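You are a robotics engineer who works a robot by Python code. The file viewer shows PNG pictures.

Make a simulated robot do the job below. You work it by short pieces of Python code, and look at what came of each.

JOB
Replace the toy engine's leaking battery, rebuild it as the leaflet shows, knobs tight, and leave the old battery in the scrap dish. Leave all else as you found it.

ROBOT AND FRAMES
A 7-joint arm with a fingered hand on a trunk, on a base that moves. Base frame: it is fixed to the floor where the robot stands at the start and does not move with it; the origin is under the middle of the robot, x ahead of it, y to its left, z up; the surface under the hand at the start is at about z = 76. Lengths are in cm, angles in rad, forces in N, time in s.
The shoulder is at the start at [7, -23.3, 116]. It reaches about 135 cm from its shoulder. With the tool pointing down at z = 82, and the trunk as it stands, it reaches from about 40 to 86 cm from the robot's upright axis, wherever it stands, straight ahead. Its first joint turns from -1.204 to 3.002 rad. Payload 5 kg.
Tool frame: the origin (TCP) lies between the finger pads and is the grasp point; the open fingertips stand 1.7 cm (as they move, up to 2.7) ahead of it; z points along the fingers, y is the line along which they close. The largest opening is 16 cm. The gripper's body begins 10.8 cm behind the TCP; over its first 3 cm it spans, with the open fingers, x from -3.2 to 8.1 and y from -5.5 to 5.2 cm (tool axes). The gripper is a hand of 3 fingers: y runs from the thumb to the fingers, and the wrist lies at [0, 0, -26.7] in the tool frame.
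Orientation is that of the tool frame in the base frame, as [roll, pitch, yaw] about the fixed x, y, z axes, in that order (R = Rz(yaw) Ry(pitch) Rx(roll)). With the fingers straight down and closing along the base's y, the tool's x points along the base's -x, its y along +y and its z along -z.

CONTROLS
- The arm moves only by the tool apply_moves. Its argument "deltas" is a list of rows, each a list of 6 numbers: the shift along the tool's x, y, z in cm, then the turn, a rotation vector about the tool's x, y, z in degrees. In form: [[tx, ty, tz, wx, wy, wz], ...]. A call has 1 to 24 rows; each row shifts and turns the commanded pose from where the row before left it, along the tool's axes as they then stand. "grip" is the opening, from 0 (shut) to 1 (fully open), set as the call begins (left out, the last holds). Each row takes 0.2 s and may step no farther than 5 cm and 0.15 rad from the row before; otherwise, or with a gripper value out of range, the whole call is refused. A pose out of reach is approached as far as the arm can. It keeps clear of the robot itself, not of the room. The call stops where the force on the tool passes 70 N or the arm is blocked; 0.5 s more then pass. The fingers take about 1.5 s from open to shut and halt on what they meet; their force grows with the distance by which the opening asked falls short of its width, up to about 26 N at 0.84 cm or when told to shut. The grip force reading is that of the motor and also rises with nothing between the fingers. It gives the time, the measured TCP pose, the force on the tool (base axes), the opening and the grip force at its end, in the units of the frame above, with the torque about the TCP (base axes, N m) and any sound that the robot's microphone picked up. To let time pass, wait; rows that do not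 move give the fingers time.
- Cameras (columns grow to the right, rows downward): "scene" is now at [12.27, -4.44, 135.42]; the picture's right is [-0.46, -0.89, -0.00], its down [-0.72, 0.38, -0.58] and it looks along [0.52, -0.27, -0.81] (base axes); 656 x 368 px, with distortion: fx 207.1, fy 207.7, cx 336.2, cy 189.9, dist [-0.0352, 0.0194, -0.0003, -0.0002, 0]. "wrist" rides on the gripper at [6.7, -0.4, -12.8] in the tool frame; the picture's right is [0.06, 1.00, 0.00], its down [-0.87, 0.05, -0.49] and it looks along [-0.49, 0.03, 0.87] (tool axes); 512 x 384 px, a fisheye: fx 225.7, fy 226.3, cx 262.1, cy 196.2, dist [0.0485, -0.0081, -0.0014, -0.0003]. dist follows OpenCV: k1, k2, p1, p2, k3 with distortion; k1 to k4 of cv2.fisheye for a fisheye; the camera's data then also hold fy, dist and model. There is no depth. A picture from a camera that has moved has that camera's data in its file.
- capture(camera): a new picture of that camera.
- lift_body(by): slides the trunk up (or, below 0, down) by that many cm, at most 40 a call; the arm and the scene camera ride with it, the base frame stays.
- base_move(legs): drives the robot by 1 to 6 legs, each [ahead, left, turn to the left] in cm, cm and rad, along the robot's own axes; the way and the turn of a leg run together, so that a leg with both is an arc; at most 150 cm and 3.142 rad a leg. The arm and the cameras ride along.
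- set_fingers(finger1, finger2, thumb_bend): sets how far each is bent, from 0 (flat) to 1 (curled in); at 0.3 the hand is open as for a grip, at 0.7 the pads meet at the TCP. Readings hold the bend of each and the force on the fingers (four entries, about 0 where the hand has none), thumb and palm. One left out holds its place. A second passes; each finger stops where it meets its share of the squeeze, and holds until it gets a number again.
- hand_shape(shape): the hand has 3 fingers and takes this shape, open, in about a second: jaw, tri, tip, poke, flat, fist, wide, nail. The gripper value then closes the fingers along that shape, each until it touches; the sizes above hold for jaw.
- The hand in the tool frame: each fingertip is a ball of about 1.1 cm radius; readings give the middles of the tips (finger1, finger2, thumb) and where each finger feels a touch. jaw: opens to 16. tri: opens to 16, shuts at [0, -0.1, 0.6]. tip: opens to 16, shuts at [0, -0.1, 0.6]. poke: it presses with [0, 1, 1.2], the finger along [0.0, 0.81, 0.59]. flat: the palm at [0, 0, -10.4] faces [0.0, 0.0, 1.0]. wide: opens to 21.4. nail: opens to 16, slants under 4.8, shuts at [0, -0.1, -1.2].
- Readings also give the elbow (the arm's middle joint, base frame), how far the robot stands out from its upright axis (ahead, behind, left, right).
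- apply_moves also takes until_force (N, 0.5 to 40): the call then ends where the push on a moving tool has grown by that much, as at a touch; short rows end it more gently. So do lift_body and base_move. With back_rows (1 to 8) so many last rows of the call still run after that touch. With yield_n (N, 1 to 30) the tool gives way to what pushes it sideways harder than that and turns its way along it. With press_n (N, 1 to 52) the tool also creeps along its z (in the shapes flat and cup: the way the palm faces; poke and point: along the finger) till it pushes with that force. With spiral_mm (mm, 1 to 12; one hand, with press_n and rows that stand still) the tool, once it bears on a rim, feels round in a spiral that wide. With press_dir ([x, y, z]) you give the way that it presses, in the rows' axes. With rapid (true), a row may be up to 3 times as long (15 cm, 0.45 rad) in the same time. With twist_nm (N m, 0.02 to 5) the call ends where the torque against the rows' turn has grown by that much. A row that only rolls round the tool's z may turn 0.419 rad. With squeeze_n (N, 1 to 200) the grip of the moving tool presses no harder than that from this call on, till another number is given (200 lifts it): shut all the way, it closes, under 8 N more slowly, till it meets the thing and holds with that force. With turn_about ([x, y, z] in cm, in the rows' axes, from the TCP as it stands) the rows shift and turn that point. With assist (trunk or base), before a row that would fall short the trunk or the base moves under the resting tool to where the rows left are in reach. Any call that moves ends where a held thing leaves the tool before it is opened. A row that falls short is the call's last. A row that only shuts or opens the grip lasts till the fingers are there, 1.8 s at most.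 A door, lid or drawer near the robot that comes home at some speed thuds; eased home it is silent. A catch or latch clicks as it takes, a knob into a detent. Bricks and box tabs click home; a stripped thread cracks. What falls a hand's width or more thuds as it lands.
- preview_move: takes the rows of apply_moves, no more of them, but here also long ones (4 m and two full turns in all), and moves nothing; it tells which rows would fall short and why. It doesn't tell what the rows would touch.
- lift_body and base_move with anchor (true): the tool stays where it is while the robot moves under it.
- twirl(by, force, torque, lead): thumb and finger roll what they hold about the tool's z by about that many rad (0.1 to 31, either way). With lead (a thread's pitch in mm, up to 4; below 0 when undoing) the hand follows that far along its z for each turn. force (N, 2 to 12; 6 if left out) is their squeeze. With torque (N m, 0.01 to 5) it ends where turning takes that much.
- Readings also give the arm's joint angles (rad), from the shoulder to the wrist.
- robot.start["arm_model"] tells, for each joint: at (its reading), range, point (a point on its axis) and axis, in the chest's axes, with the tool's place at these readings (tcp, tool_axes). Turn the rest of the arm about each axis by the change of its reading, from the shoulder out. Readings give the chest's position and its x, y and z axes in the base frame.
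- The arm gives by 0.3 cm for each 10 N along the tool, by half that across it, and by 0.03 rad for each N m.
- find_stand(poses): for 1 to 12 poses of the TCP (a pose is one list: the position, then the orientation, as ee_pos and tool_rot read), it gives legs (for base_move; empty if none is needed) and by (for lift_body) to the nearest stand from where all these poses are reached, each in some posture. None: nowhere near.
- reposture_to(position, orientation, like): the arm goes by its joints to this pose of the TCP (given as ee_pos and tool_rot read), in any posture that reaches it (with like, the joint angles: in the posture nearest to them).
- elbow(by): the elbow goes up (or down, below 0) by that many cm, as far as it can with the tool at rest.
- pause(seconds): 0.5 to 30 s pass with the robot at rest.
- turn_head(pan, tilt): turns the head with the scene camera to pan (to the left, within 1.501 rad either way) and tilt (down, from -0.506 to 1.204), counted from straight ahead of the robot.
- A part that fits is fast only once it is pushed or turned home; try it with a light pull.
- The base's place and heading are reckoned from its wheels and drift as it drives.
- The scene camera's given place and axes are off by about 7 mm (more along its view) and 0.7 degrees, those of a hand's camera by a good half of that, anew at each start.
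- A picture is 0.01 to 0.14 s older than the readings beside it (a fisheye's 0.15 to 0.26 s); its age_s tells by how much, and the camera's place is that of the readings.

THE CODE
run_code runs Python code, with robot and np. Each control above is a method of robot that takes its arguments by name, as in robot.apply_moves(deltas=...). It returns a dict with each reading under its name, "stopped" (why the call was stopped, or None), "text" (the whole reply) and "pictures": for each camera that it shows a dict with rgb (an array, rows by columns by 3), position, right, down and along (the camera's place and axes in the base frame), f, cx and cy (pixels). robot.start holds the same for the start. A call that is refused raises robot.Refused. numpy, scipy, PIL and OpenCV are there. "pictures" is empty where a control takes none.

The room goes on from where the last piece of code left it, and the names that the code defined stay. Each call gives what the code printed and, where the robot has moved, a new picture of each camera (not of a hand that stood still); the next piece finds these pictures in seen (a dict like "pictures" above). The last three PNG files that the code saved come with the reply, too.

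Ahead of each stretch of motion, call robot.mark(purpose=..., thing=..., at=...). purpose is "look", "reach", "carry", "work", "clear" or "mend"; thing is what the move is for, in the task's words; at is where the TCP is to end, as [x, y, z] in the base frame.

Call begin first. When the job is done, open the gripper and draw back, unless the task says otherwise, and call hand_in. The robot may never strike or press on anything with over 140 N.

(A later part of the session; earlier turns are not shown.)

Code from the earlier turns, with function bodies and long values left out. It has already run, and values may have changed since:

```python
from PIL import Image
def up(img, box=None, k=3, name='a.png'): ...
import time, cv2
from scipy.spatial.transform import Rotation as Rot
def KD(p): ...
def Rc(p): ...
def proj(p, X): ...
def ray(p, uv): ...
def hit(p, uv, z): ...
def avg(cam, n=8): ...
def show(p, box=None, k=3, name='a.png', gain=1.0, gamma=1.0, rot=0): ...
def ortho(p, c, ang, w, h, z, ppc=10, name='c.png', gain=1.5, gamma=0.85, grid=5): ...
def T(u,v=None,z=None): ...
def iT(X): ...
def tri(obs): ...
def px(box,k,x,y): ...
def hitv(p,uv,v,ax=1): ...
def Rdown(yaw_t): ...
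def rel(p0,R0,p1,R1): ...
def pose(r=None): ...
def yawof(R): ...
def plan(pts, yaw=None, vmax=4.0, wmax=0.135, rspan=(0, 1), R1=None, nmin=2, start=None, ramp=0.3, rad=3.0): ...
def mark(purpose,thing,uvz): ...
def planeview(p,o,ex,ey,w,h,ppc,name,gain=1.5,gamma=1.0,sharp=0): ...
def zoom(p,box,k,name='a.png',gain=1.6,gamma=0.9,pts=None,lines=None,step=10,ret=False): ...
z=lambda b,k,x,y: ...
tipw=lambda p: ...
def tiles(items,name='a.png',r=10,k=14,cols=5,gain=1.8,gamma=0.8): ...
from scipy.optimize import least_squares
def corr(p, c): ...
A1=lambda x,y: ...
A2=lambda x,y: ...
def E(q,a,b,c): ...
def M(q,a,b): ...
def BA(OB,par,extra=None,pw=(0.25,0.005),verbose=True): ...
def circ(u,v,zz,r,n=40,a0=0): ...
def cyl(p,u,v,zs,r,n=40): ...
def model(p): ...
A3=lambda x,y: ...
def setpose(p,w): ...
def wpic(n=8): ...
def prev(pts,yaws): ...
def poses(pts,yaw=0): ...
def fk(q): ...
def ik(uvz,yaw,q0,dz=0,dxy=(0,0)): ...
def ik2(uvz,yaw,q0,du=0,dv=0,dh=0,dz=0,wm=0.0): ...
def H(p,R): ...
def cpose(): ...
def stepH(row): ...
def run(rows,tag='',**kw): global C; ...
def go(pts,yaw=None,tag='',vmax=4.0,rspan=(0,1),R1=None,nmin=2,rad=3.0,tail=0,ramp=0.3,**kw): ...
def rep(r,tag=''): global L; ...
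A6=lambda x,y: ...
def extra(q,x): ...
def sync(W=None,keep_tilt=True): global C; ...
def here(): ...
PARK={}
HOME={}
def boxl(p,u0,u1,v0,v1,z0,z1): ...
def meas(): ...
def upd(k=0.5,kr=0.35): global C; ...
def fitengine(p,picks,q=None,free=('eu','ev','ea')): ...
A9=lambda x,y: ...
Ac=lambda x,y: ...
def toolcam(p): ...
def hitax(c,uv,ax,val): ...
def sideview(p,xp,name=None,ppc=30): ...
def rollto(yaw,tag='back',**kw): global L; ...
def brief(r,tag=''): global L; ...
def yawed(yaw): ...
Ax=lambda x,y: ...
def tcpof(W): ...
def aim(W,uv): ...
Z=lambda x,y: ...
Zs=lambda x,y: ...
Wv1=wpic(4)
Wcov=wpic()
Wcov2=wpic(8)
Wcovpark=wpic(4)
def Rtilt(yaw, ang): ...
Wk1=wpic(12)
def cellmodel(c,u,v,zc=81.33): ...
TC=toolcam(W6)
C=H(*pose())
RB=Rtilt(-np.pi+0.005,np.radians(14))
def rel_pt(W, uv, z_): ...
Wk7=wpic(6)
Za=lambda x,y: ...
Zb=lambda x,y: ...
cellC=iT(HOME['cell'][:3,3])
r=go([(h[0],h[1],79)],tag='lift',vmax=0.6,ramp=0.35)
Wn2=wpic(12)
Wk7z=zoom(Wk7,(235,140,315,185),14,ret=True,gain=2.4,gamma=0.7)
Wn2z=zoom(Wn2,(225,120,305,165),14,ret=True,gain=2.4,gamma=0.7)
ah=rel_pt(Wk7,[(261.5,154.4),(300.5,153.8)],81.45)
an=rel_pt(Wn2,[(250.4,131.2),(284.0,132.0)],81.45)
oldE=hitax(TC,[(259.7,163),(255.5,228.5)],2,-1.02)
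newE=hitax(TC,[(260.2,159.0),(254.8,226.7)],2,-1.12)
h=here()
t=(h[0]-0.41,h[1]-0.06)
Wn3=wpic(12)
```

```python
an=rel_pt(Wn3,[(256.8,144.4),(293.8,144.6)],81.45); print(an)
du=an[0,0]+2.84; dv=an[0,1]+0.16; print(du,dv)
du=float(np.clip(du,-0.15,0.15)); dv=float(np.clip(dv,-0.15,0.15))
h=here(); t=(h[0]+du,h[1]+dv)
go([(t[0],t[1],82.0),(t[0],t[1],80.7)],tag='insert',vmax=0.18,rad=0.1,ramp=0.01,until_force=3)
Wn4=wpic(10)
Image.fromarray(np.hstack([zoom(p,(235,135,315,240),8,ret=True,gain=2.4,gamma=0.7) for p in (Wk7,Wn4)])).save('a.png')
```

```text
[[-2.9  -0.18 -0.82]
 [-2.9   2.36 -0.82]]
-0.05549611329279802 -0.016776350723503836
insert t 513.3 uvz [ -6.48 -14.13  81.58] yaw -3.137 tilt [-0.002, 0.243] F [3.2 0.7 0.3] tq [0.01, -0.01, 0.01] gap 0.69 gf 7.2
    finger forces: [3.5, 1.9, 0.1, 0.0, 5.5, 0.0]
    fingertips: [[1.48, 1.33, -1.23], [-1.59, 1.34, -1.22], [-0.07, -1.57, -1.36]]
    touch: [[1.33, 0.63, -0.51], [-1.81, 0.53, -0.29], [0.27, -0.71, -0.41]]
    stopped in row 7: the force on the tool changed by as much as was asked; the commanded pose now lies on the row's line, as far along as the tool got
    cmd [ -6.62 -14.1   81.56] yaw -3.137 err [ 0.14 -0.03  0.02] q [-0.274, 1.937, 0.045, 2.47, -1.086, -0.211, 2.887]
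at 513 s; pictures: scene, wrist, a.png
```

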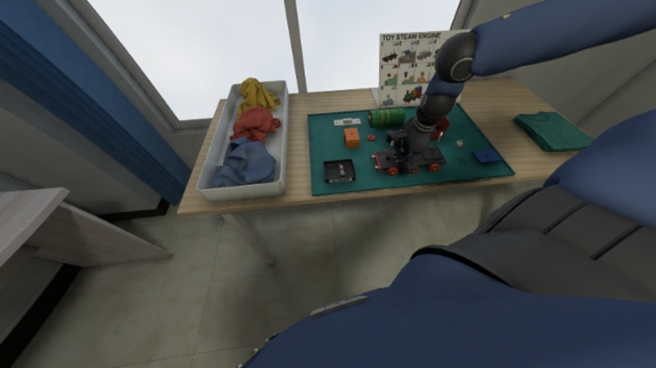

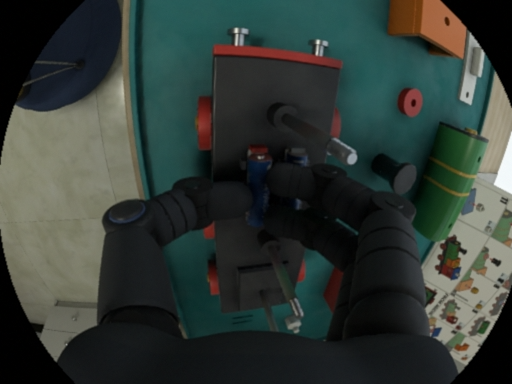

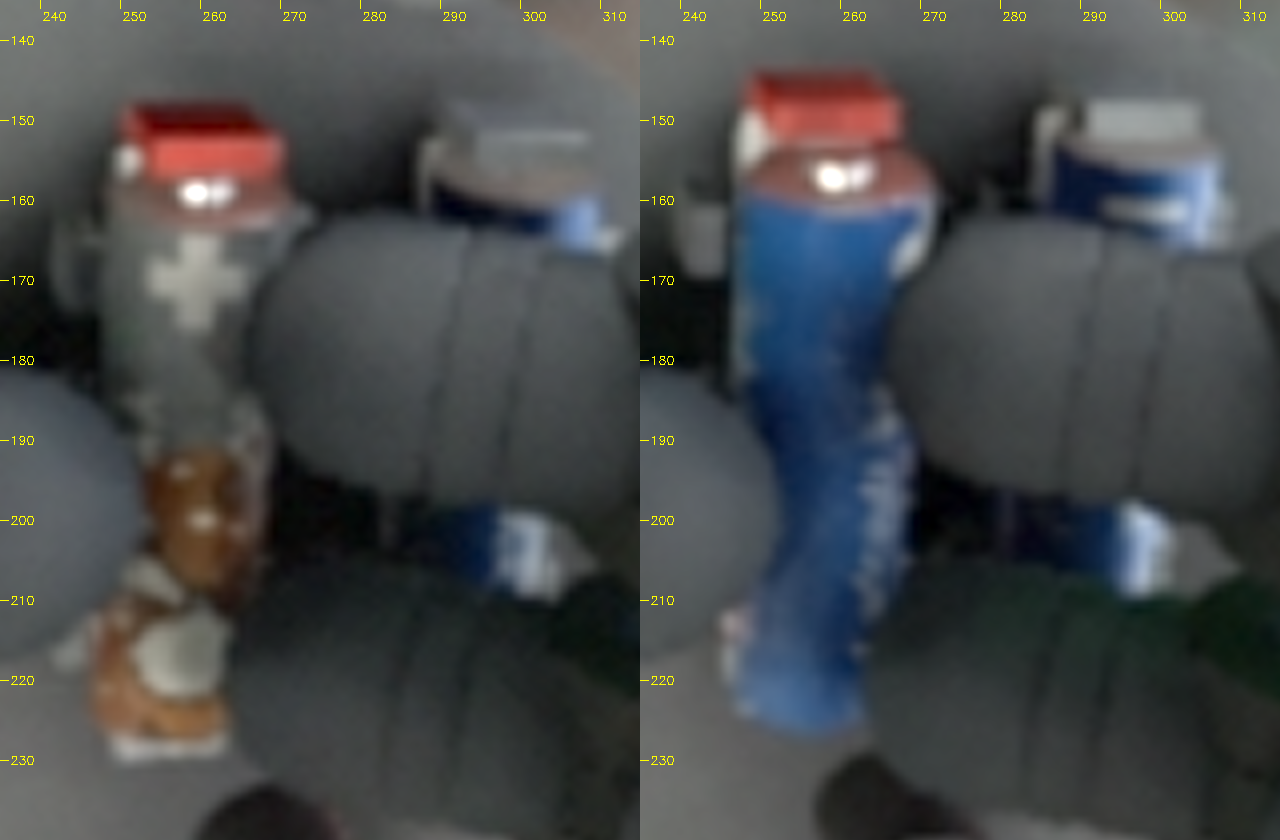

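```python
h=here()
run(plan([(h[0]+0.12,h[1]+0.02,h[2]+0.03)],start=cpose()),'ease')
h=here()
go([(h[0],h[1],80.7)],tag='insert',vmax=0.16,ramp=0.01,until_force=3)
Wn5=wpic(10)
Image.fromarray(np.hstack([zoom(p,(235,135,315,240),8,ret=True,gain=2.4,gamma=0.7) for p in (Wk7,Wn5)])).save('a.png')
```

```text
ease t 513.9 uvz [ -6.43 -14.04  81.47] yaw -3.135 tilt [-0.003, 0.243] F [-0.5 -0.5 -0.8] tq [0.02, 0.01, 0.0] gap 0.69 gf 7.1
    finger forces: [3.5, 1.8, 0.1, 0.0, 5.1, 0.0]
    fingertips: [[1.48, 1.33, -1.23], [-1.59, 1.34, -1.22], [-0.07, -1.57, -1.36]]
    touch: [[1.38, 0.64, -0.43], [-1.84, 0.6, -0.29], [0.21, -0.69, -0.45]]
    cmd [ -6.5  -14.08  81.59] yaw -3.137 err [ 0.07  0.05 -0.12] q [-0.271, 1.934, 0.042, 2.47, -1.086, -0.211, 2.883]
insert t 515.6 uvz [ -6.41 -14.2   80.98] yaw -3.137 tilt [-0.0, 0.243] F [ 0.2 -0.   0.3] tq [-0.01, 0.03, 0.02] gap 0.7 gf 7.1
    finger forces: [3.6, 2.2, 0.0, 0.1, 5.2, 0.0]
    fingertips: [[1.48, 1.43, -1.18], [-1.59, 1.34, -1.22], [0.03, -1.44, -1.3]]
    touch: [[1.58, 0.6, -0.52], [-1.82, 0.66, -0.38], [0.2, -0.73, -0.43]]
    stopped in row 6: the force on the tool changed by as much as was asked; the commanded pose now lies on the row's line, as far along as the tool got
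    cmd [ -6.5  -14.08  80.98] yaw -3.137 err [ 0.09 -0.12  0.  ] q [-0.281, 1.93, 0.042, 2.468, -1.082, -0.222, 2.882]
at 516 s; pictures: scene, wrist, a.png
```

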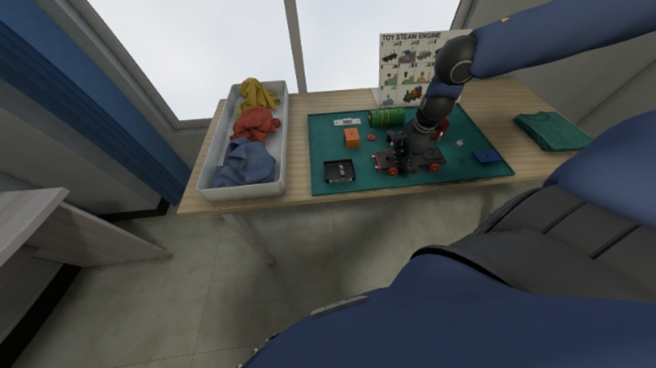

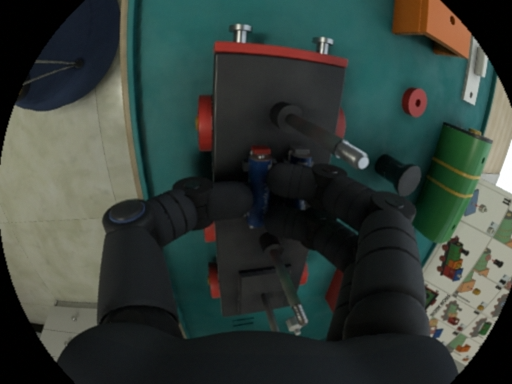

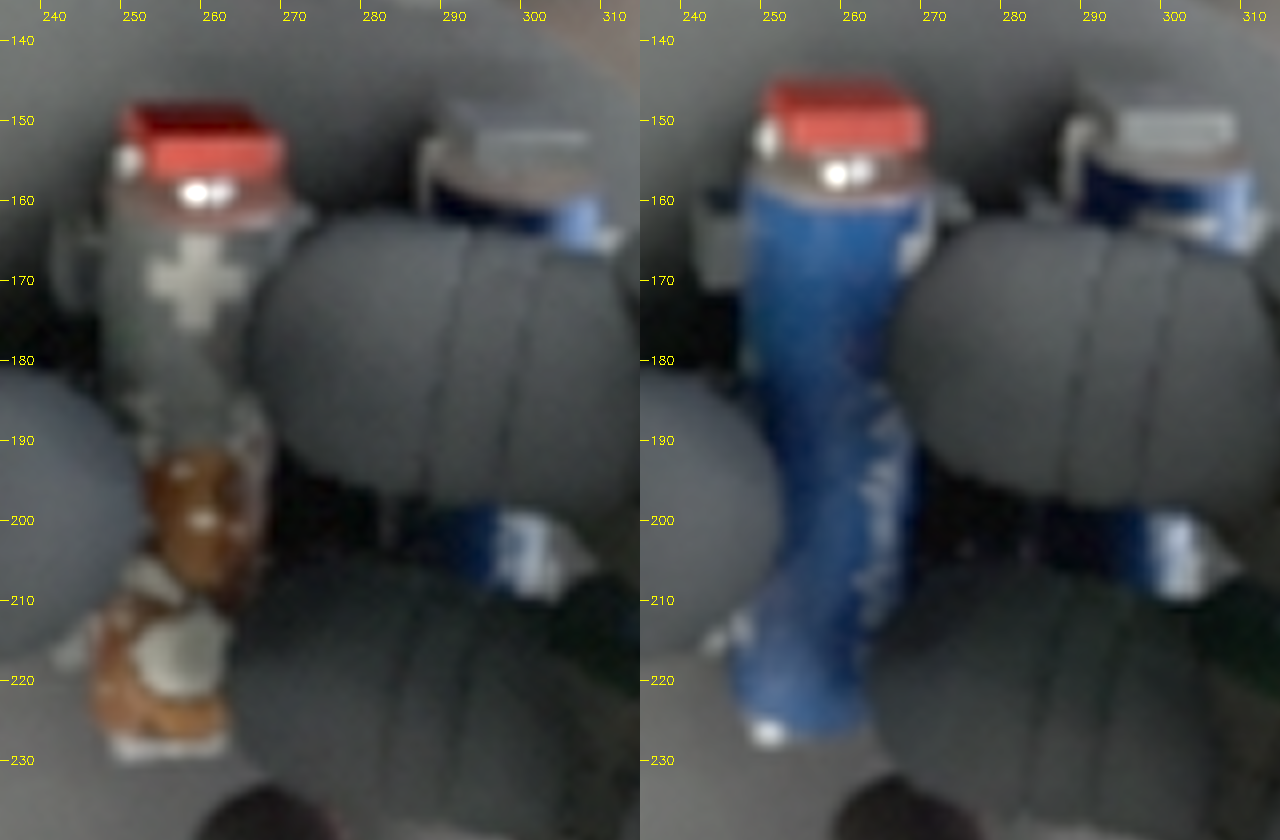

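```python
mark('clear','new battery',(-6.5,-14.1,86))
run([[0]*6],'open',grip=0.07)
h=here()
go([(h[0],h[1],86.5)],tag='up',vmax=1.0,ramp=0.5)
Wn6=wpic(14)
Image.fromarray(np.hstack([zoom(p,(220,115,300,210),8,ret=True,gain=2.2,gamma=0.7) for p in (Wk1,Wn6)])).save('a.png')
```

```text
open t 516.4 uvz [ -6.41 -14.21  81.  ] yaw -3.137 tilt [-0.0, 0.243] F [ 0.4 -0.9  0.6] tq [0.02, 0.0, -0.03] gap 1.06 gf 0.1
    mean force: [0.13, 0.01, 0.32]
    finger forces: [0.2, 0.0, 0.0, 0.1, 0.0, 0.0]
    fingertips: [[1.57, 1.49, -1.19], [-1.57, 1.68, -1.24], [-0.03, -1.73, -1.26]]
    cmd [ -6.5  -14.08  80.98] yaw -3.137 err [ 0.08 -0.13  0.02] q [-0.281, 1.93, 0.04, 2.468, -1.084, -0.222, 2.882]
up t 518.8 uvz [ -6.33 -14.18  86.49] yaw -3.137 tilt [-0.0, 0.243] F [-0.5 -0.1 -0.7] tq [-0.04, -0.01, 0.0] gap 1.07 gf 0.2
    finger forces: [0.0, 0.0, 0.0, 0.1, 0.1, 0.0]
    fingertips: [[1.53, 1.57, -1.18], [-1.57, 1.68, -1.24], [-0.03, -1.73, -1.26]]
    cmd [ -6.5  -14.08  86.5 ] yaw -3.137 err [ 0.17 -0.1  -0.01] q [-0.14, 1.969, 0.031, 2.487, -1.131, -0.098, 2.906]
at 519 s; pictures: scene, wrist, a.png
```

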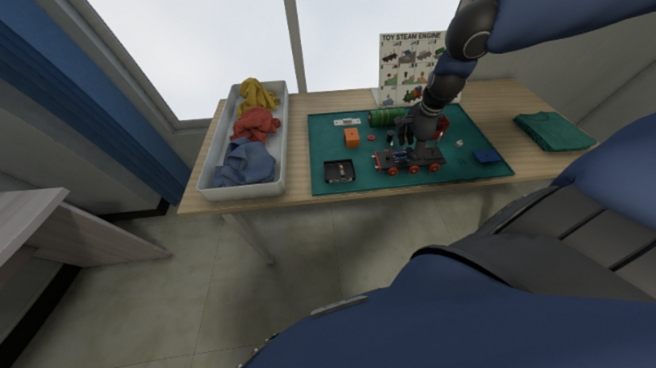

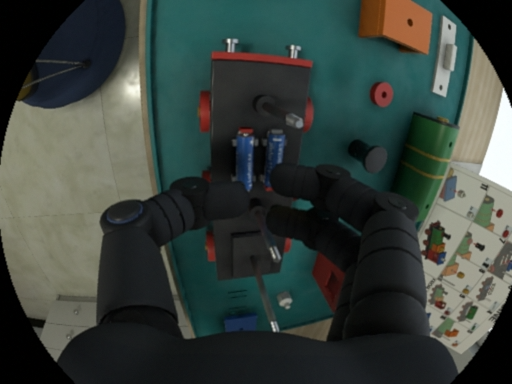

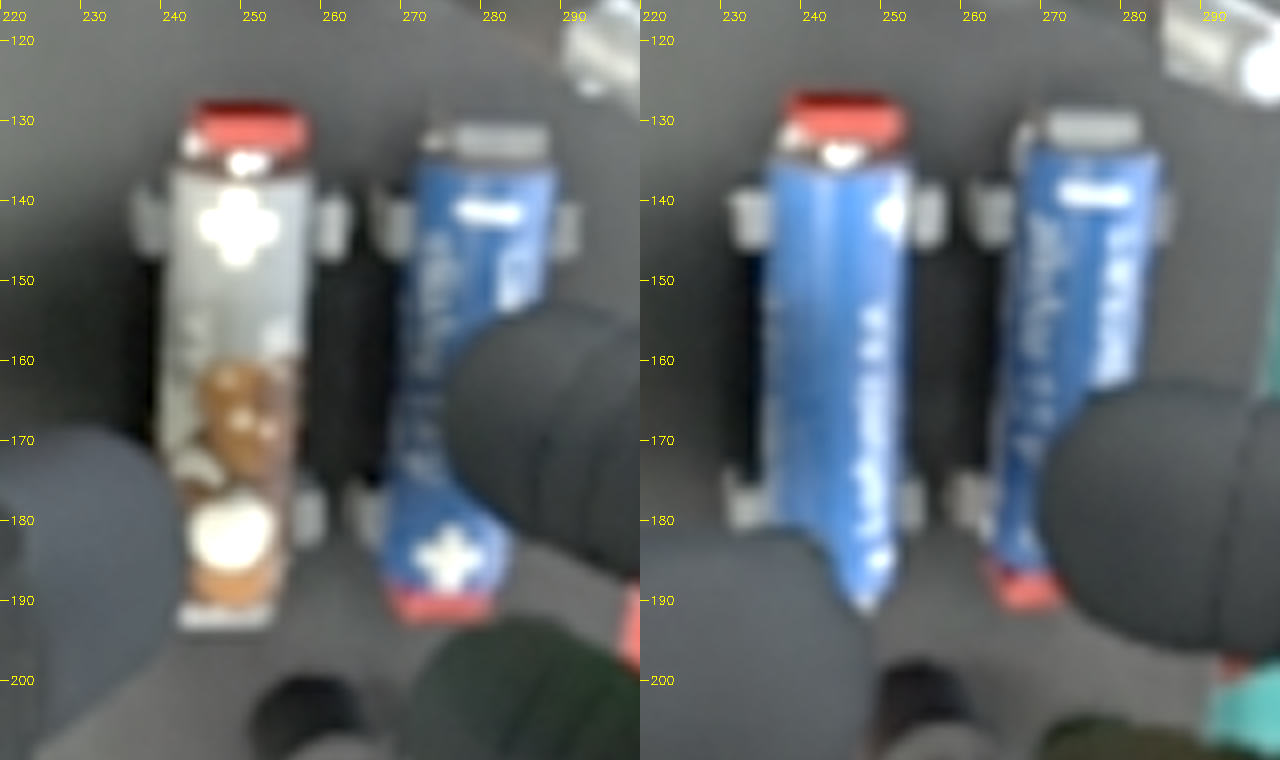

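```python
def plan(pts,yaw=None,vmax=4.0,wmax=0.14,rspan=(0,1),R1=None,nmin=2,start=None,ramp=0.3,rad=3.0,Rmid=None):
    p0,R0=start or pose()
    P=[iT(p0)]+[np.array(q,float) for q in pts]
    D=[P[0]]
    for i in range(1,len(P)):
        if i<len(P)-1:
            a=P[i-1]-P[i]; b=P[i+1]-P[i]
            rr=rad[i-1] if hasattr(rad,'__len__') else rad
            la=np.linalg.norm(a); lb=np.linalg.norm(b)
            A=P[i]+a/max(la,1e-9)*min(rr,la*(1 if i==1 else .5)); B=P[i]+b/max(lb,1e-9)*min(rr,lb*(1 if i==len(P)-2 else .5))
            for t in np.linspace(0,1,20): D.append((1-t)**2*A+2*t*(1-t)*P[i]+t*t*B)
        else: D.append(P[i])
    D=np.array(D); sl=np.r_[0,np.cumsum(np.linalg.norm(np.diff(D,axis=0),axis=1)+1e-9)]
    if R1 is None: R1=R0 if yaw is None else Rdown(yaw)
    Rs=[R0]+([Rmid] if Rmid is not None else [])+[R1]
    rvs=[Rot.from_matrix(a.T@b).as_rotvec() for a,b in zip(Rs[:-1],Rs[1:])]; cum=np.r_[0,np.cumsum([np.linalg.norm(r)+1e-9 for r in rvs])]
    def Rat(g):
        x=g*cum[-1]; i=min(np.searchsorted(cum,x,'right')-1,len(rvs)-1); return Rs[i]@Rot.from_rotvec(rvs[i]*(x-cum[i])/(cum[i+1]-cum[i])).as_matrix()
    for n in range(nmin,200):
        tt=(np.arange(n)+0.5)/n; w=np.minimum(1,np.minimum(tt,1-tt)/ramp+0.12); f=np.r_[0,np.cumsum(w)]/w.sum()
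        g=np.clip((f-rspan[0])/(rspan[1]-rspan[0]),0,1)
        if np.diff(f).max()*sl[-1]<=vmax and np.diff(g).max()*cum[-1]<=wmax: break
    Q_=np.stack([np.interp(f*sl[-1],sl,D[:,k]) for k in range(3)],1)
    rows=[];pp,RR=p0,R0
    for q,gg in zip(Q_[1:],g[1:]):
        Rn=Rat(gg); pn=T(q)
        rows.append([round(float(x),4) for x in rel(pp,RR,pn,Rn)]); pp,RR=pn,Rn
    return rows
def go(pts,yaw=None,tag='',vmax=4.0,rspan=(0,1),R1=None,nmin=2,rad=3.0,tail=0,ramp=0.3,Rmid=None,**kw):
    return run(plan(pts,yaw,vmax=vmax,rspan=rspan,R1=R1,nmin=nmin,rad=rad,start=cpose(),ramp=ramp,Rmid=Rmid)+[[0]*6]*tail,tag,**kw)
def rect(W,zt,xr,yr,ppc=20):
    xs=np.arange(xr[1],xr[0],-1/ppc); ys=np.arange(yr[0],yr[1],1/ppc)
    X=np.stack(np.broadcast_arrays(xs[:,None],ys[None,:],zt),-1); m=proj(TC,X).astype(np.float32)
    return cv2.remap(np.asarray(W['rgb'],np.float32),m[...,0],m[...,1],cv2.INTER_CUBIC),X
from scipy.ndimage import map_coordinates, gaussian_filter
def feat(W):
    g=np.log(np.asarray(W['rgb'],np.float32)+12); g=gaussian_filter(g,(0.7,0.7,0)); return g-gaussian_filter(g,(4,4,0))
def align(Wr,Wc,zt,boxes,dz=0.0,freez=True,name=None):
    # rigid shift (tool x,y,z, turn about tool z) of things on the tool-frame plane z=zt, ref -> current
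    P=np.concatenate([np.stack(np.meshgrid(np.arange(b[0],b[1],0.07),np.arange(b[2],b[3],0.07),[b[4] if len(b)>4 else zt]),-1).reshape(-1,3) for b in boxes])
    Fr,Fc=feat(Wr),feat(Wc)
    def samp(F,X):
        m=proj(TC,X); return np.stack([map_coordinates(F[...,k],[m[:,1],m[:,0]],order=1,mode='nearest') for k in range(3)],1)
    a=samp(Fr,P)
    def mv(x): 
        c_,s_=np.cos(x[3]),np.sin(x[3]); return np.stack([c_*P[:,0]-s_*P[:,1]+x[0],s_*P[:,0]+c_*P[:,1]+x[1],P[:,2]+x[2]],1)
    def res(x): return np.r_[(samp(Fc,mv(x))-a).ravel(),(x[2]-dz)*(1.0 if freez else 300)]
    best=min(([gx,gy,dz,0] for gx in np.arange(-0.6,0.61,0.15) for gy in np.arange(-0.45,0.46,0.15)),key=lambda x:np.abs(res(np.array(x))).sum())
    o=least_squares(res,np.array(best,float)+1e-3,loss='soft_l1',f_scale=0.05,diff_step=None,x_scale=[1,1,1,0.2],jac=lambda x:np.stack([(res(x+d)-res(x-d))/(2*d.sum()) for d in np.diag([.02,.02,.04,.003])],1))
    b=samp(Fc,mv(o.x)); cc=np.corrcoef(a.ravel(),b.ravel())[0,1]
    print('align',name,np.round(o.x,3).tolist(),'ncc %.2f'%cc); return o.x
upd(0.4); h=here(); pk=iT(PARK['cover'][:3,3])
mark('reach','battery cover',pk)
go([(h[0],h[1],94),(pk[0],pk[1],92),(pk[0],pk[1],79)],R1=PARK['cover'][:3,:3],Rmid=Rtilt(-np.pi/2,0.06),tag='to cover',rad=[3,8],rspan=(0.09,0.9),ramp=0.12,grip=0.15); upd()
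Wp=wpic(6)
x=align(Wcovpark,Wp,0.05,[(2.8,6.3,-2.4,2.2),(-6.3,-4.2,-2.2,1.8)],dz=here()[2]-pk[2],name='cover below')
zoom(Wp,(190,70,340,300),4,'a.png',1.6,0.8)
```

```text
to cover t 524.1 uvz [-21.66  14.08  88.68] yaw -0.375 tilt [-0.01, 0.014] F [ 0.  -0.1  0. ] tq [0.0, 0.02, -0.03] gap 2.23 gf 0.1
    finger forces: [0.0, 0.1, 0.0, 0.0, 0.0, 0.1]
    fingertips: [[1.48, 2.21, -1.23], [-1.5, 2.28, -1.18], [-0.06, -2.41, -1.22]]
to cover t 526.3 uvz [-22.1   15.06  78.99] yaw -0.002 tilt [-0.001, -0.001] F [-0.1 -0.3  0.5] tq [0.0, -0.03, -0.01] gap 2.23 gf 0.1
    finger forces: [0.1, 0.0, 0.0, 0.1, 0.0, 0.0]
    fingertips: [[1.48, 2.21, -1.23], [-1.5, 2.28, -1.18], [-0.06, -2.41, -1.22]]
    cmd [-22.02  15.    79.  ] yaw 0.001 err [-0.07  0.07 -0.01] q [-0.984, 2.457, 0.51, 1.637, -0.883, 0.398, -0.354]
align cover below [0.073, 0.14, 2.035, -0.001] ncc 0.97
at 526 s; pictures: scene, wrist, a.png
```

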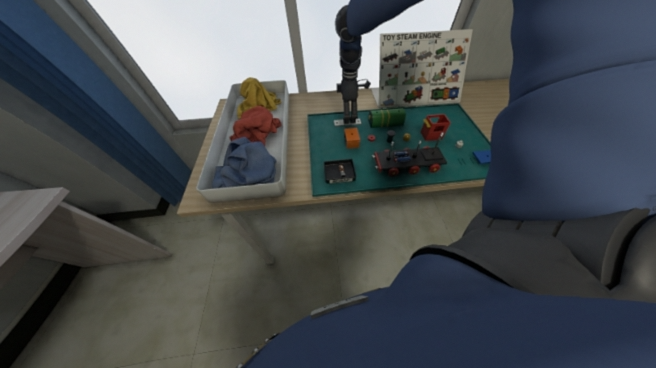

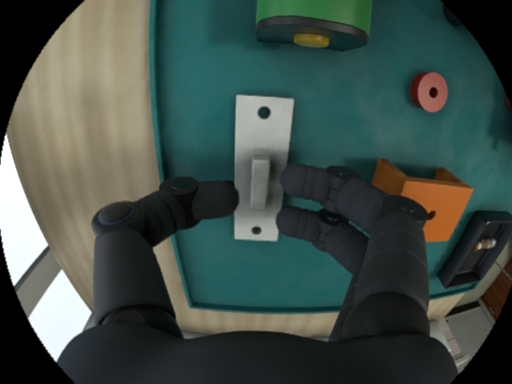

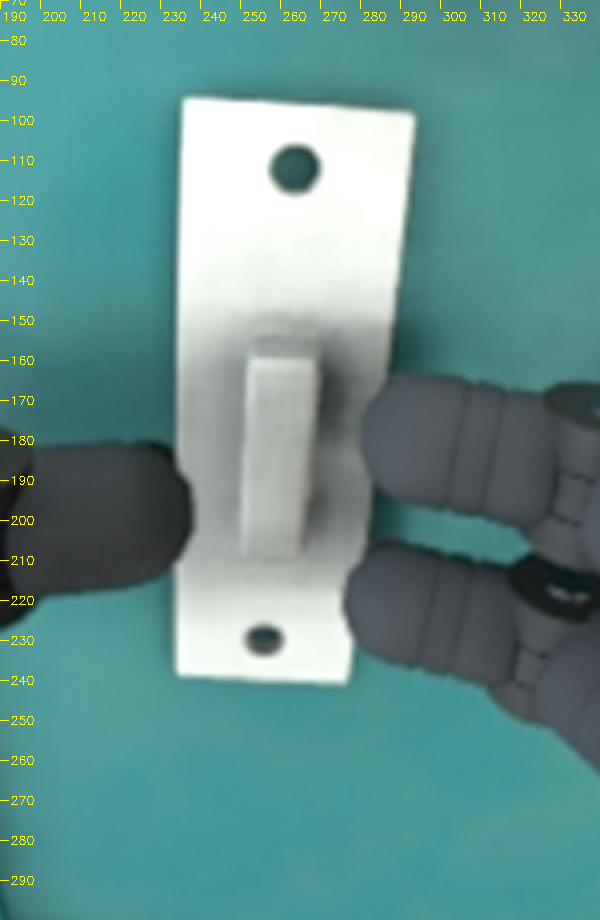

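```python
def offs(x):  # table-frame target for a tool-frame shift
    return iT(C[:3,3]+C[:3,:3]@np.array(x[:3]))
t=offs([x[0],x[1]-0.08,x[2]-0.03]); print(t)
go([t],tag='down',vmax=0.7)
run([[0]*6]*7,'grip',grip=0.0,squeeze_n=8); upd(0.3)
hm=iT(HOME['cover'][:3,3]); h=here()
mark('carry','battery cover onto the rods',hm)
go([(h[0],h[1],91),(hm[0]+0.04,hm[1]-0.03,93),(hm[0]+0.04,hm[1]-0.03,89.6)],R1=HOME['cover'][:3,:3],tag='carry',rad=[7,2.5],vmax=3.3,ramp=0.3); upd()
Wp=wpic(8)
COVB=[(2.8,6.3,-1.9,1.5),(-6.3,-4.2,-1.9,1.4)]
xi=align(Wcov2,Wp,0.05,COVB,name='in hand')
ENGB=[(7.2,13,-5.6,5.6),(2.5,7.2,-5.6,-3.4),(2.5,7.2,3.4,5.6)]
xe=align(Wcov2,Wp,89.7-80.65,ENGB,name='engine')
Image.fromarray(np.hstack([zoom(p,(190,0,340,300),4,ret=True,gain=1.5,gamma=0.8) for p in (Wcov2,Wp)])).save('a.png')
```

```text
[-21.99  14.97  76.99]
down t 527.4 uvz [-21.95  15.07  76.96] yaw -0.002 tilt [-0.001, -0.001] F [ 0.3 -0.2 -0.1] tq [-0.01, 0.01, 0.01] gap 2.23 gf 0.0
    finger forces: [0.0, 0.0, 0.1, 0.1, 0.0, 0.1]
    fingertips: [[1.48, 2.21, -1.23], [-1.5, 2.28, -1.18], [-0.06, -2.41, -1.22]]
    cmd [-21.99  14.97  76.99] yaw -0.000 err [ 0.04  0.1  -0.03] q [-1.011, 2.459, 0.508, 1.635, -0.864, 0.379, -0.347]
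grip t 529.8 uvz [-21.95  15.08  77.  ] yaw -0.002 tilt [-0.001, -0.001] F [-0.1  0.1  0.6] tq [0.01, 0.03, -0.01] gap 0.85 gf 8.5
    mean force: [0.03, 0.09, -0.09]
    finger forces: [3.1, 3.1, 0.1, 0.0, 6.2, 0.1]
    fingertips: [[1.5, 1.4, -1.18], [-1.5, 1.53, -1.2], [0.0, -1.66, -1.31]]
    touch: [[1.49, 0.55, -1.14], [-1.49, 0.51, -1.2], [-0.02, -0.66, -1.35]]
    cmd [-21.99  14.97  76.99] yaw -0.000 err [0.04 0.11 0.01] q [-1.009, 2.457, 0.508, 1.635, -0.864, 0.379, -0.349]
carry t 534.2 uvz [ -6.4  -13.15  89.71] yaw -0.002 tilt [-0.001, -0.001] F [ 0.1  1.2 -0.3] tq [-0.01, -0.02, -0.02] gap 0.82 gf 7.9
    finger forces: [3.1, 3.4, 0.0, 0.0, 6.6, 0.0]
    fingertips: [[1.5, 1.4, -1.18], [-1.41, 1.41, -1.27], [-0.03, -1.65, -1.31]]
    touch: [[1.55, 0.51, -1.22], [-1.49, 0.46, -1.22], [0.11, -0.68, -1.25]]
    cmd [ -6.47 -12.93  89.6 ] yaw 0.002 err [ 0.07 -0.22  0.11] q [-0.241, 2.039, 0.171, 2.321, -1.187, 0.258, -0.307]
align in hand [0.078, 0.025, -0.028, 0.001] ncc 0.97
align engine [-0.035, -0.238, 0.353, -0.004] ncc 0.95
at 534 s; pictures: scene, wrist, a.png
```

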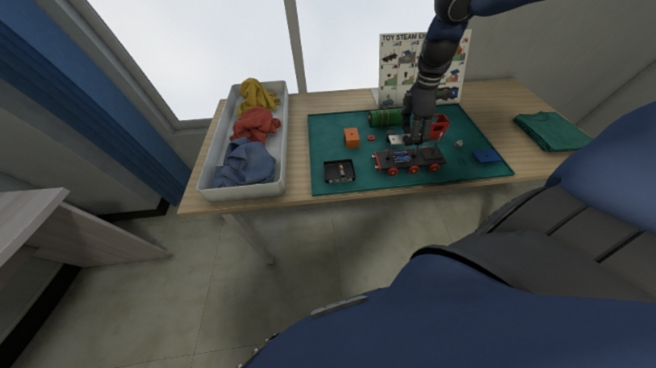

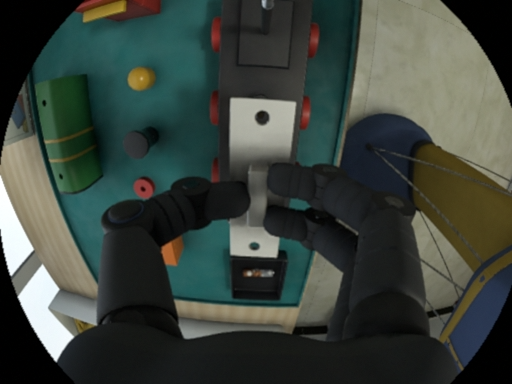

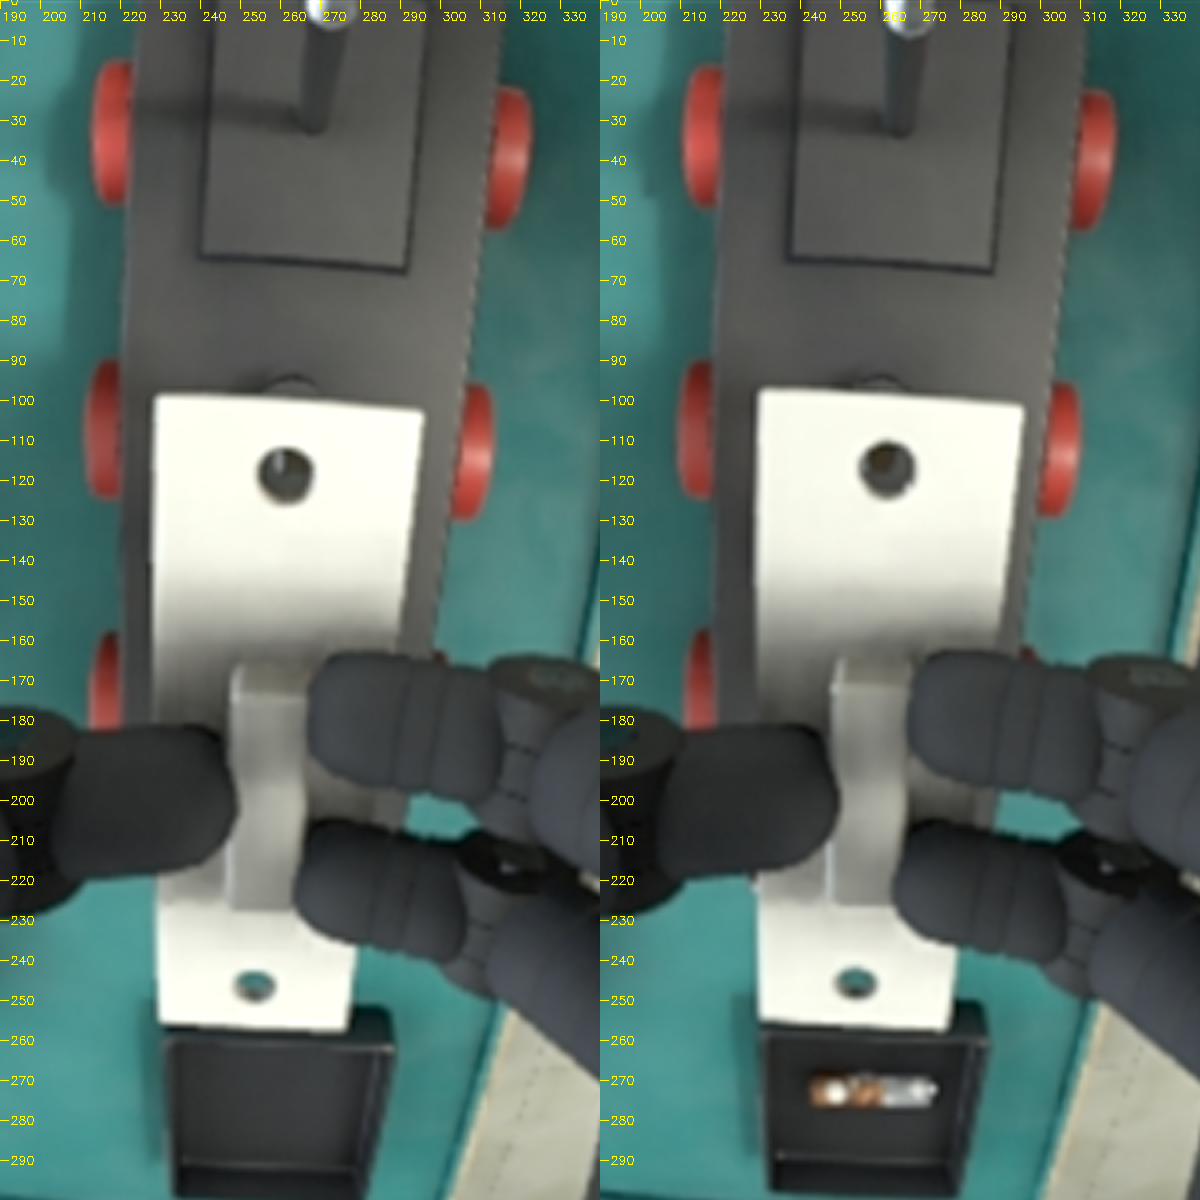

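```python
EB=[(6.6,11.5,-5.6,5.6),(3.2,6.6,-5.6,-3.6),(3.2,6.6,3.6,5.6)]
xa=align(Wcov,Wcov2,1.9,EB,dz=7.1,name='seated->lifted'); xb=align(Wcov,Wp,1.9,EB,dz=7.2,name='seated->now')
xs=align(Wv1,Wp,1.9,EB,dz=7.2,name='free->now'); xf=align(Wv1,Wp,0.05,COVB,name='free cover->in hand')
```

```text
align seated->lifted [0.066, -0.039, 6.641, 0.001] ncc 0.88
align seated->now [0.031, -0.265, 7.007, -0.004] ncc 0.88
align free->now [-0.002, -0.296, 7.02, -0.004] ncc 0.87
align free cover->in hand [0.087, -0.115, -0.049, 0.001] ncc 0.73
at 534 s; pictures: none, as the robot has not moved
```

```python
def fix(dx,dy,dth=0.0):
    t=offs([dx,dy,0]); R=C[:3,:3]@Rot.from_rotvec([0,0,dth]).as_matrix(); return t,R
t,R1=fix(-0.10,-0.185,-0.005)
go([(t[0],t[1],89.35),(t[0],t[1],87.6)],R1=R1,rspan=(0,0.2),tag='thread',vmax=0.22,rad=0.1,ramp=0.05,until_force=3)
Wp2=wpic(6)
zoom(Wp2,(200,60,330,290),4.5,'a.png',1.5,0.8)
```

```text
thread t 536.6 uvz [ -6.43 -12.79  88.49] yaw 0.007 tilt [0.0, -0.002] F [-0.5 -0.4  1.3] tq [-0.06, 0.05, -0.05] gap 0.82 gf 8.4
    finger forces: [4.5, 2.6, 0.0, 0.0, 6.7, 0.0]
    fingertips: [[1.46, 1.31, -1.26], [-1.52, 1.36, -1.14], [-0.03, -1.65, -1.31]]
    touch: [[1.48, 0.5, -1.07], [-1.49, 0.48, -1.2], [-0.06, -0.7, -1.28]]
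    stopped in row 9: the force on the tool changed by as much as was asked; the commanded pose now lies on the row's line, as far along as the tool got
    cmd [ -6.54 -12.85  88.45] yaw 0.006 err [0.11 0.06 0.04] q [-0.276, 2.039, 0.171, 2.314, -1.168, 0.236, -0.318]
at 537 s; pictures: scene, wrist, a.png
```

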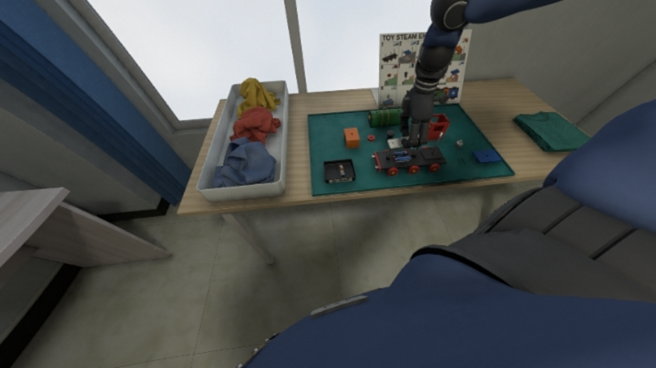

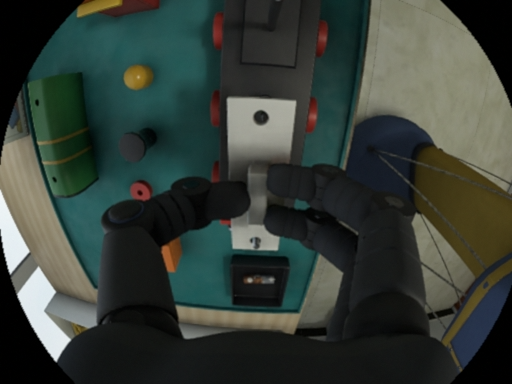

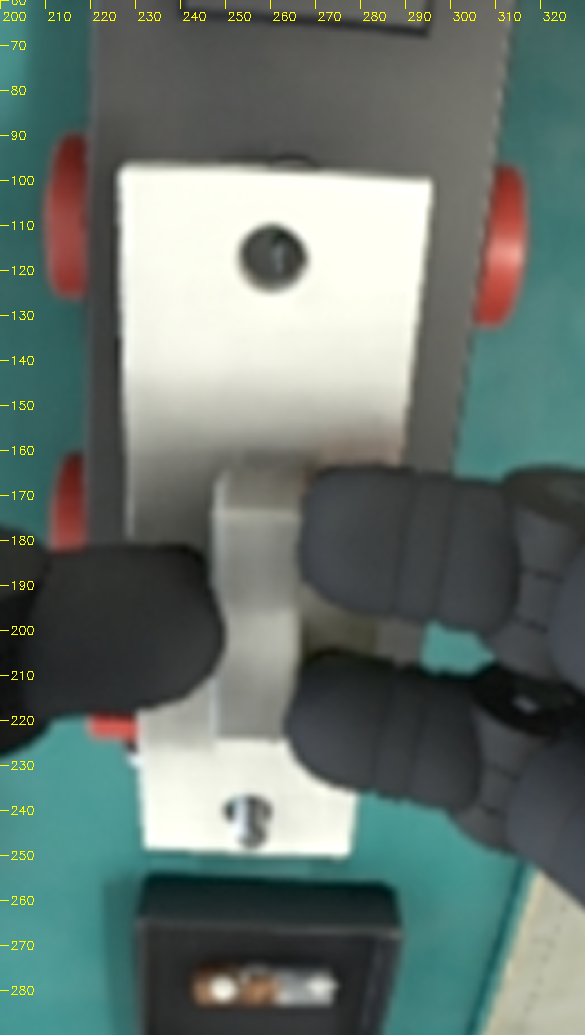

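```python
Wp2=wpic(20)
ims=[zoom(p,(248,104,274,130),16,ret=True,gain=g,gamma=0.8,step=5) for p,g in ((Wcov2,3),(Wp,3),(Wp2,3))]
ims2=[zoom(p,(242,232,268,258),16,ret=True,gain=1.6,gamma=0.8,step=5) for p in (Wcov2,Wp,Wp2)]
Image.fromarray(np.vstack([np.hstack(ims),np.hstack(ims2)])).save('a.png')
xs=align(Wv1,Wp2,1.9,EB,dz=5.9,name='free->now')
print('holes in Wv1',hitax(TC,[(264.4,118.8),(255.3,246.8)],2,0.05))
print('rod tips in Wv1',[hitax(TC,q,2,zz) for q in [(265.7,150.2),(253.3,312)] for zz in (-5.8,-6.1)])
print('corners now',hitax(TC,[(226.5,96.2),(296,99.8)],2,-0.55),hitax(TC,[(232,248.6),(277.8,250.2)],2,0.7))
print('rear hole now',hitax(TC,(260.5,117.2),2,-0.45))
Sx=avg('scene',10); zoom(Sx,(380,115,440,175),14,'b.png',2,0.8)
```

```text
align free->now [0.083, 0.003, 5.622, 0.008] ncc 0.87
holes in Wv1 [[ 4.7  -0.03  0.05]
 [-5.08 -0.02  0.05]]
rod tips in Wv1 [array([ 4.68, -0.02, -5.8 ]), array([ 4.78, -0.03, -6.1 ]), array([-5.1 ,  0.01, -5.8 ]), array([-4.6, -0. , -6.1])]
corners now [[ 5.96 -2.19 -0.55]
 [ 6.02  1.59 -0.55]] [[-6.05 -1.95  0.7 ]
 [-5.93  1.89  0.7 ]]
rear hole now [ 4.86 -0.26 -0.45]
at 537 s; pictures: a.png, b.png
```

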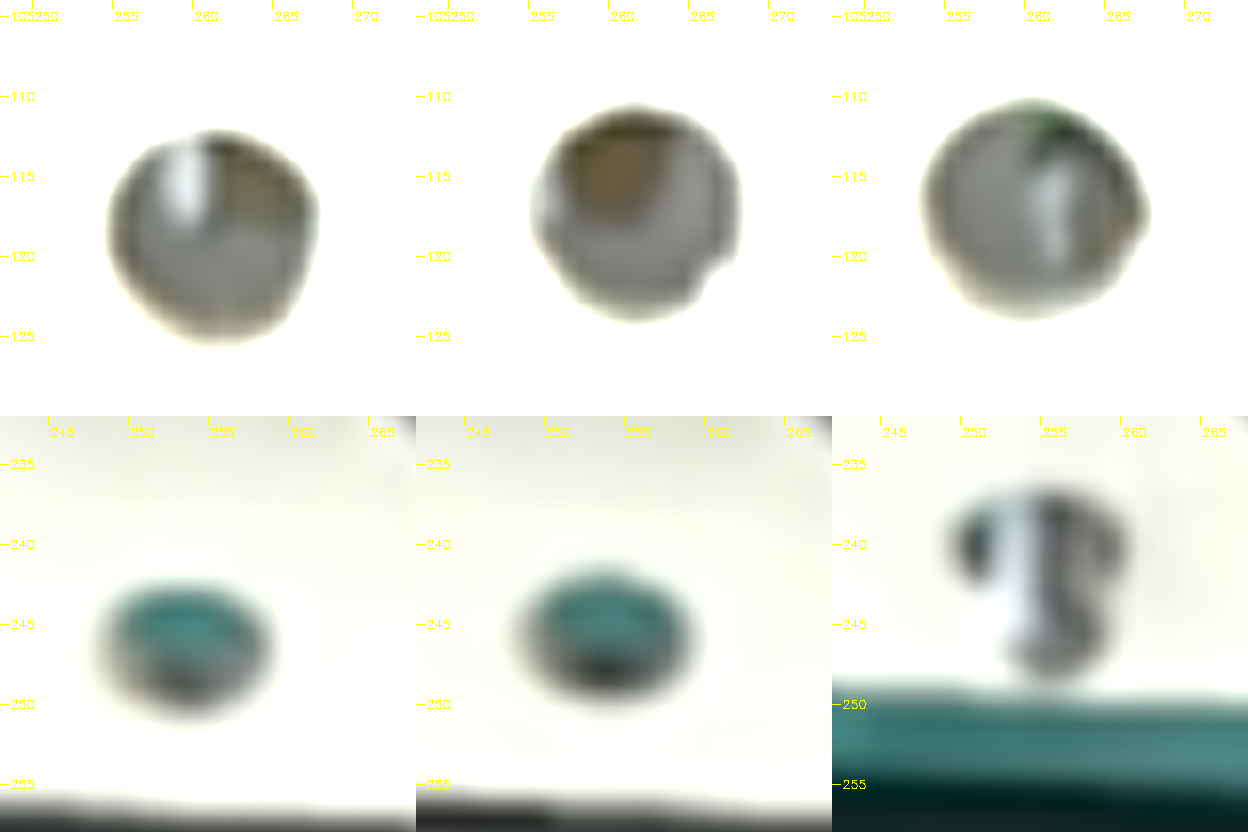

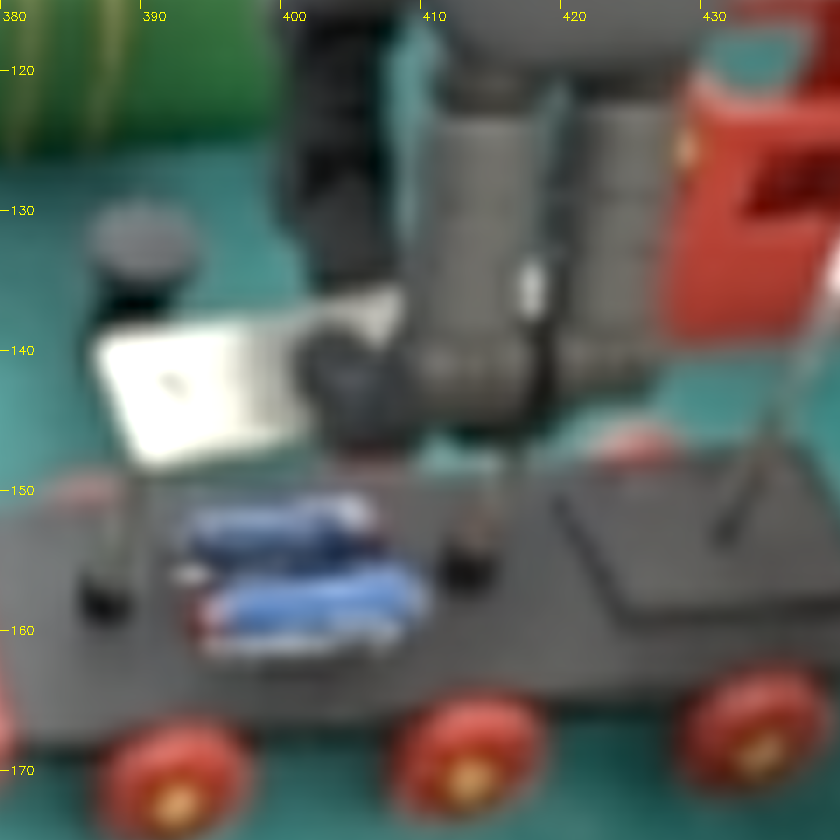

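```python
mark('mend','battery cover onto the rods',hm)
t,R1=fix(-0.02,0.125,0.024)
go([(t[0],t[1],t[2]+0.06)],R1=R1,tag='swing',nmin=3,tail=1)
Wp3=wpic(16)
xs=align(Wv1,Wp3,1.9,EB,dz=5.7,name='free->now')
ims=[zoom(p,(248,104,274,130),16,ret=True,gain=g,gamma=0.8,step=5) for p,g in ((Wp2,3),(Wp3,3))]
ims2=[zoom(p,(242,232,268,258),16,ret=True,gain=1.6,gamma=0.8,step=5) for p in (Wp2,Wp3)]
Image.fromarray(np.vstack([np.hstack(ims),np.hstack(ims2)])).save('a.png')
```

```text
swing t 537.4 uvz [ -6.53 -13.04  88.4 ] yaw -0.015 tilt [0.0, 0.003] F [-0.5 -0.4 -0.3] tq [-0.03, -0.01, -0.02] gap 0.8 gf 7.5
    finger forces: [3.3, 2.9, 0.0, 0.1, 6.1, 0.0]
    fingertips: [[1.53, 1.39, -1.2], [-1.52, 1.36, -1.14], [-0.03, -1.65, -1.31]]
    touch: [[1.48, 0.59, -1.25], [-1.56, 0.47, -1.24], [0.0, -0.68, -1.28]]
    cmd [ -6.55 -12.98  88.51] yaw -0.018 err [ 0.03 -0.06 -0.11] q [-0.274, 2.039, 0.173, 2.321, -1.169, 0.229, -0.288]
align free->now [0.043, -0.115, 5.699, -0.008] ncc 0.91
at 537 s; pictures: scene, wrist, a.png
```

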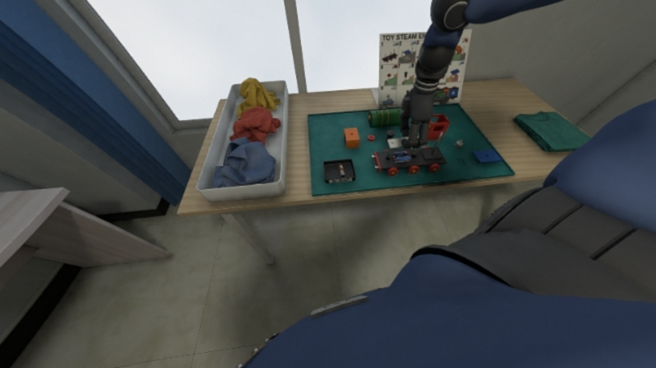

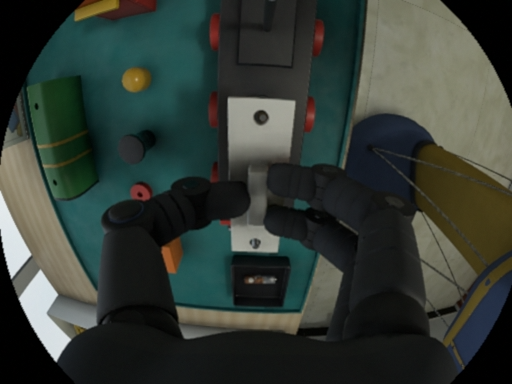

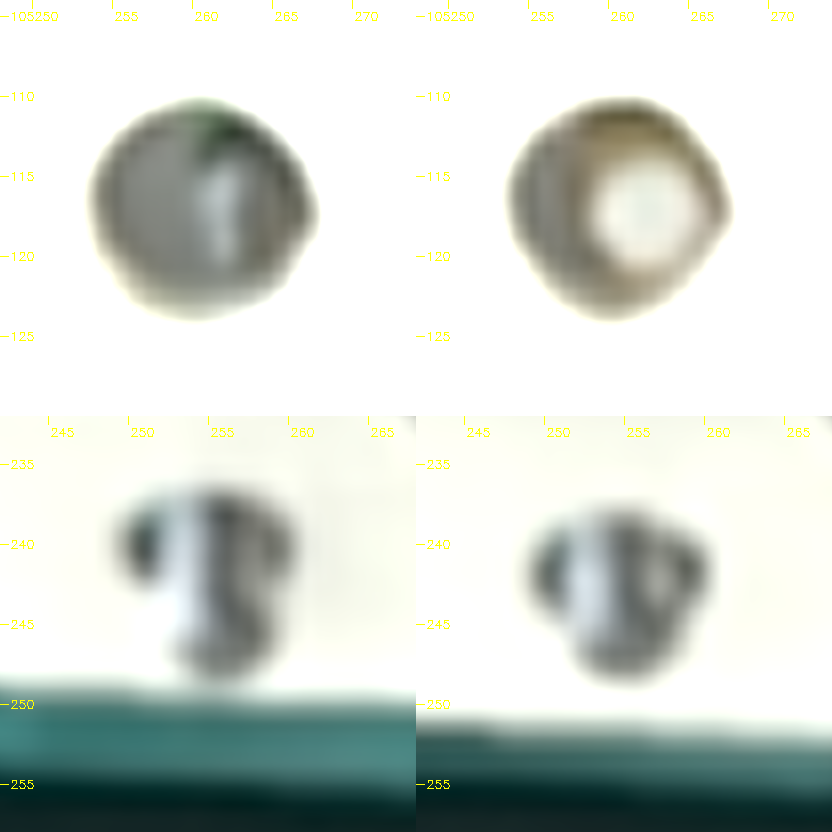

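```python
mark('carry','battery cover onto the rods',hm)
t,R1=fix(0.0,0.03,0.004)
r=go([(t[0],t[1],88.2),(t[0],t[1],82.2)],R1=R1,rspan=(0,0.06),tag='slide',vmax=0.42,rad=0.1,ramp=0.15,until_force=4)
Wp4=wpic(8)
xs=align(Wv1,Wp4,1.9,EB,dz=here()[2]-82.53,name='engine'); xf=align(Wv1,Wp4,0.05,COVB,name='cover')
Image.fromarray(np.hstack([zoom(p,(200,60,330,290),4.5,ret=True,gain=1.5,gamma=0.8) for p in (Wcov,Wp4)])).save('a.png')
```

```text
slide t 541.3 uvz [ -6.6  -12.88  82.63] yaw -0.022 tilt [0.001, 0.003] F [ 1.5 -0.1 -0.1] tq [0.05, 0.0, 0.04] gap 0.8 gf 8.0
    finger forces: [2.7, 3.8, 0.1, 0.0, 6.2, 0.1]
    fingertips: [[1.53, 1.39, -1.2], [-1.52, 1.36, -1.14], [-0.05, -1.6, -1.27]]
    touch: [[1.58, 0.49, -1.17], [-1.47, 0.59, -1.28], [-0.07, -0.65, -1.3]]
    stopped in row 17: the force on the tool changed by as much as was asked; the commanded pose now lies on the row's line, as far along as the tool got
    cmd [ -6.56 -13.01  82.63] yaw -0.022 err [-0.04  0.13  0.  ] q [-0.401, 2.021, 0.169, 2.313, -1.101, 0.122, -0.284]
align engine [0.18, -0.014, 0.1, -0.023] ncc 0.98
align cover [0.086, -0.117, 0.106, -0.019] ncc 0.94
at 541 s; pictures: scene, wrist, a.png
```

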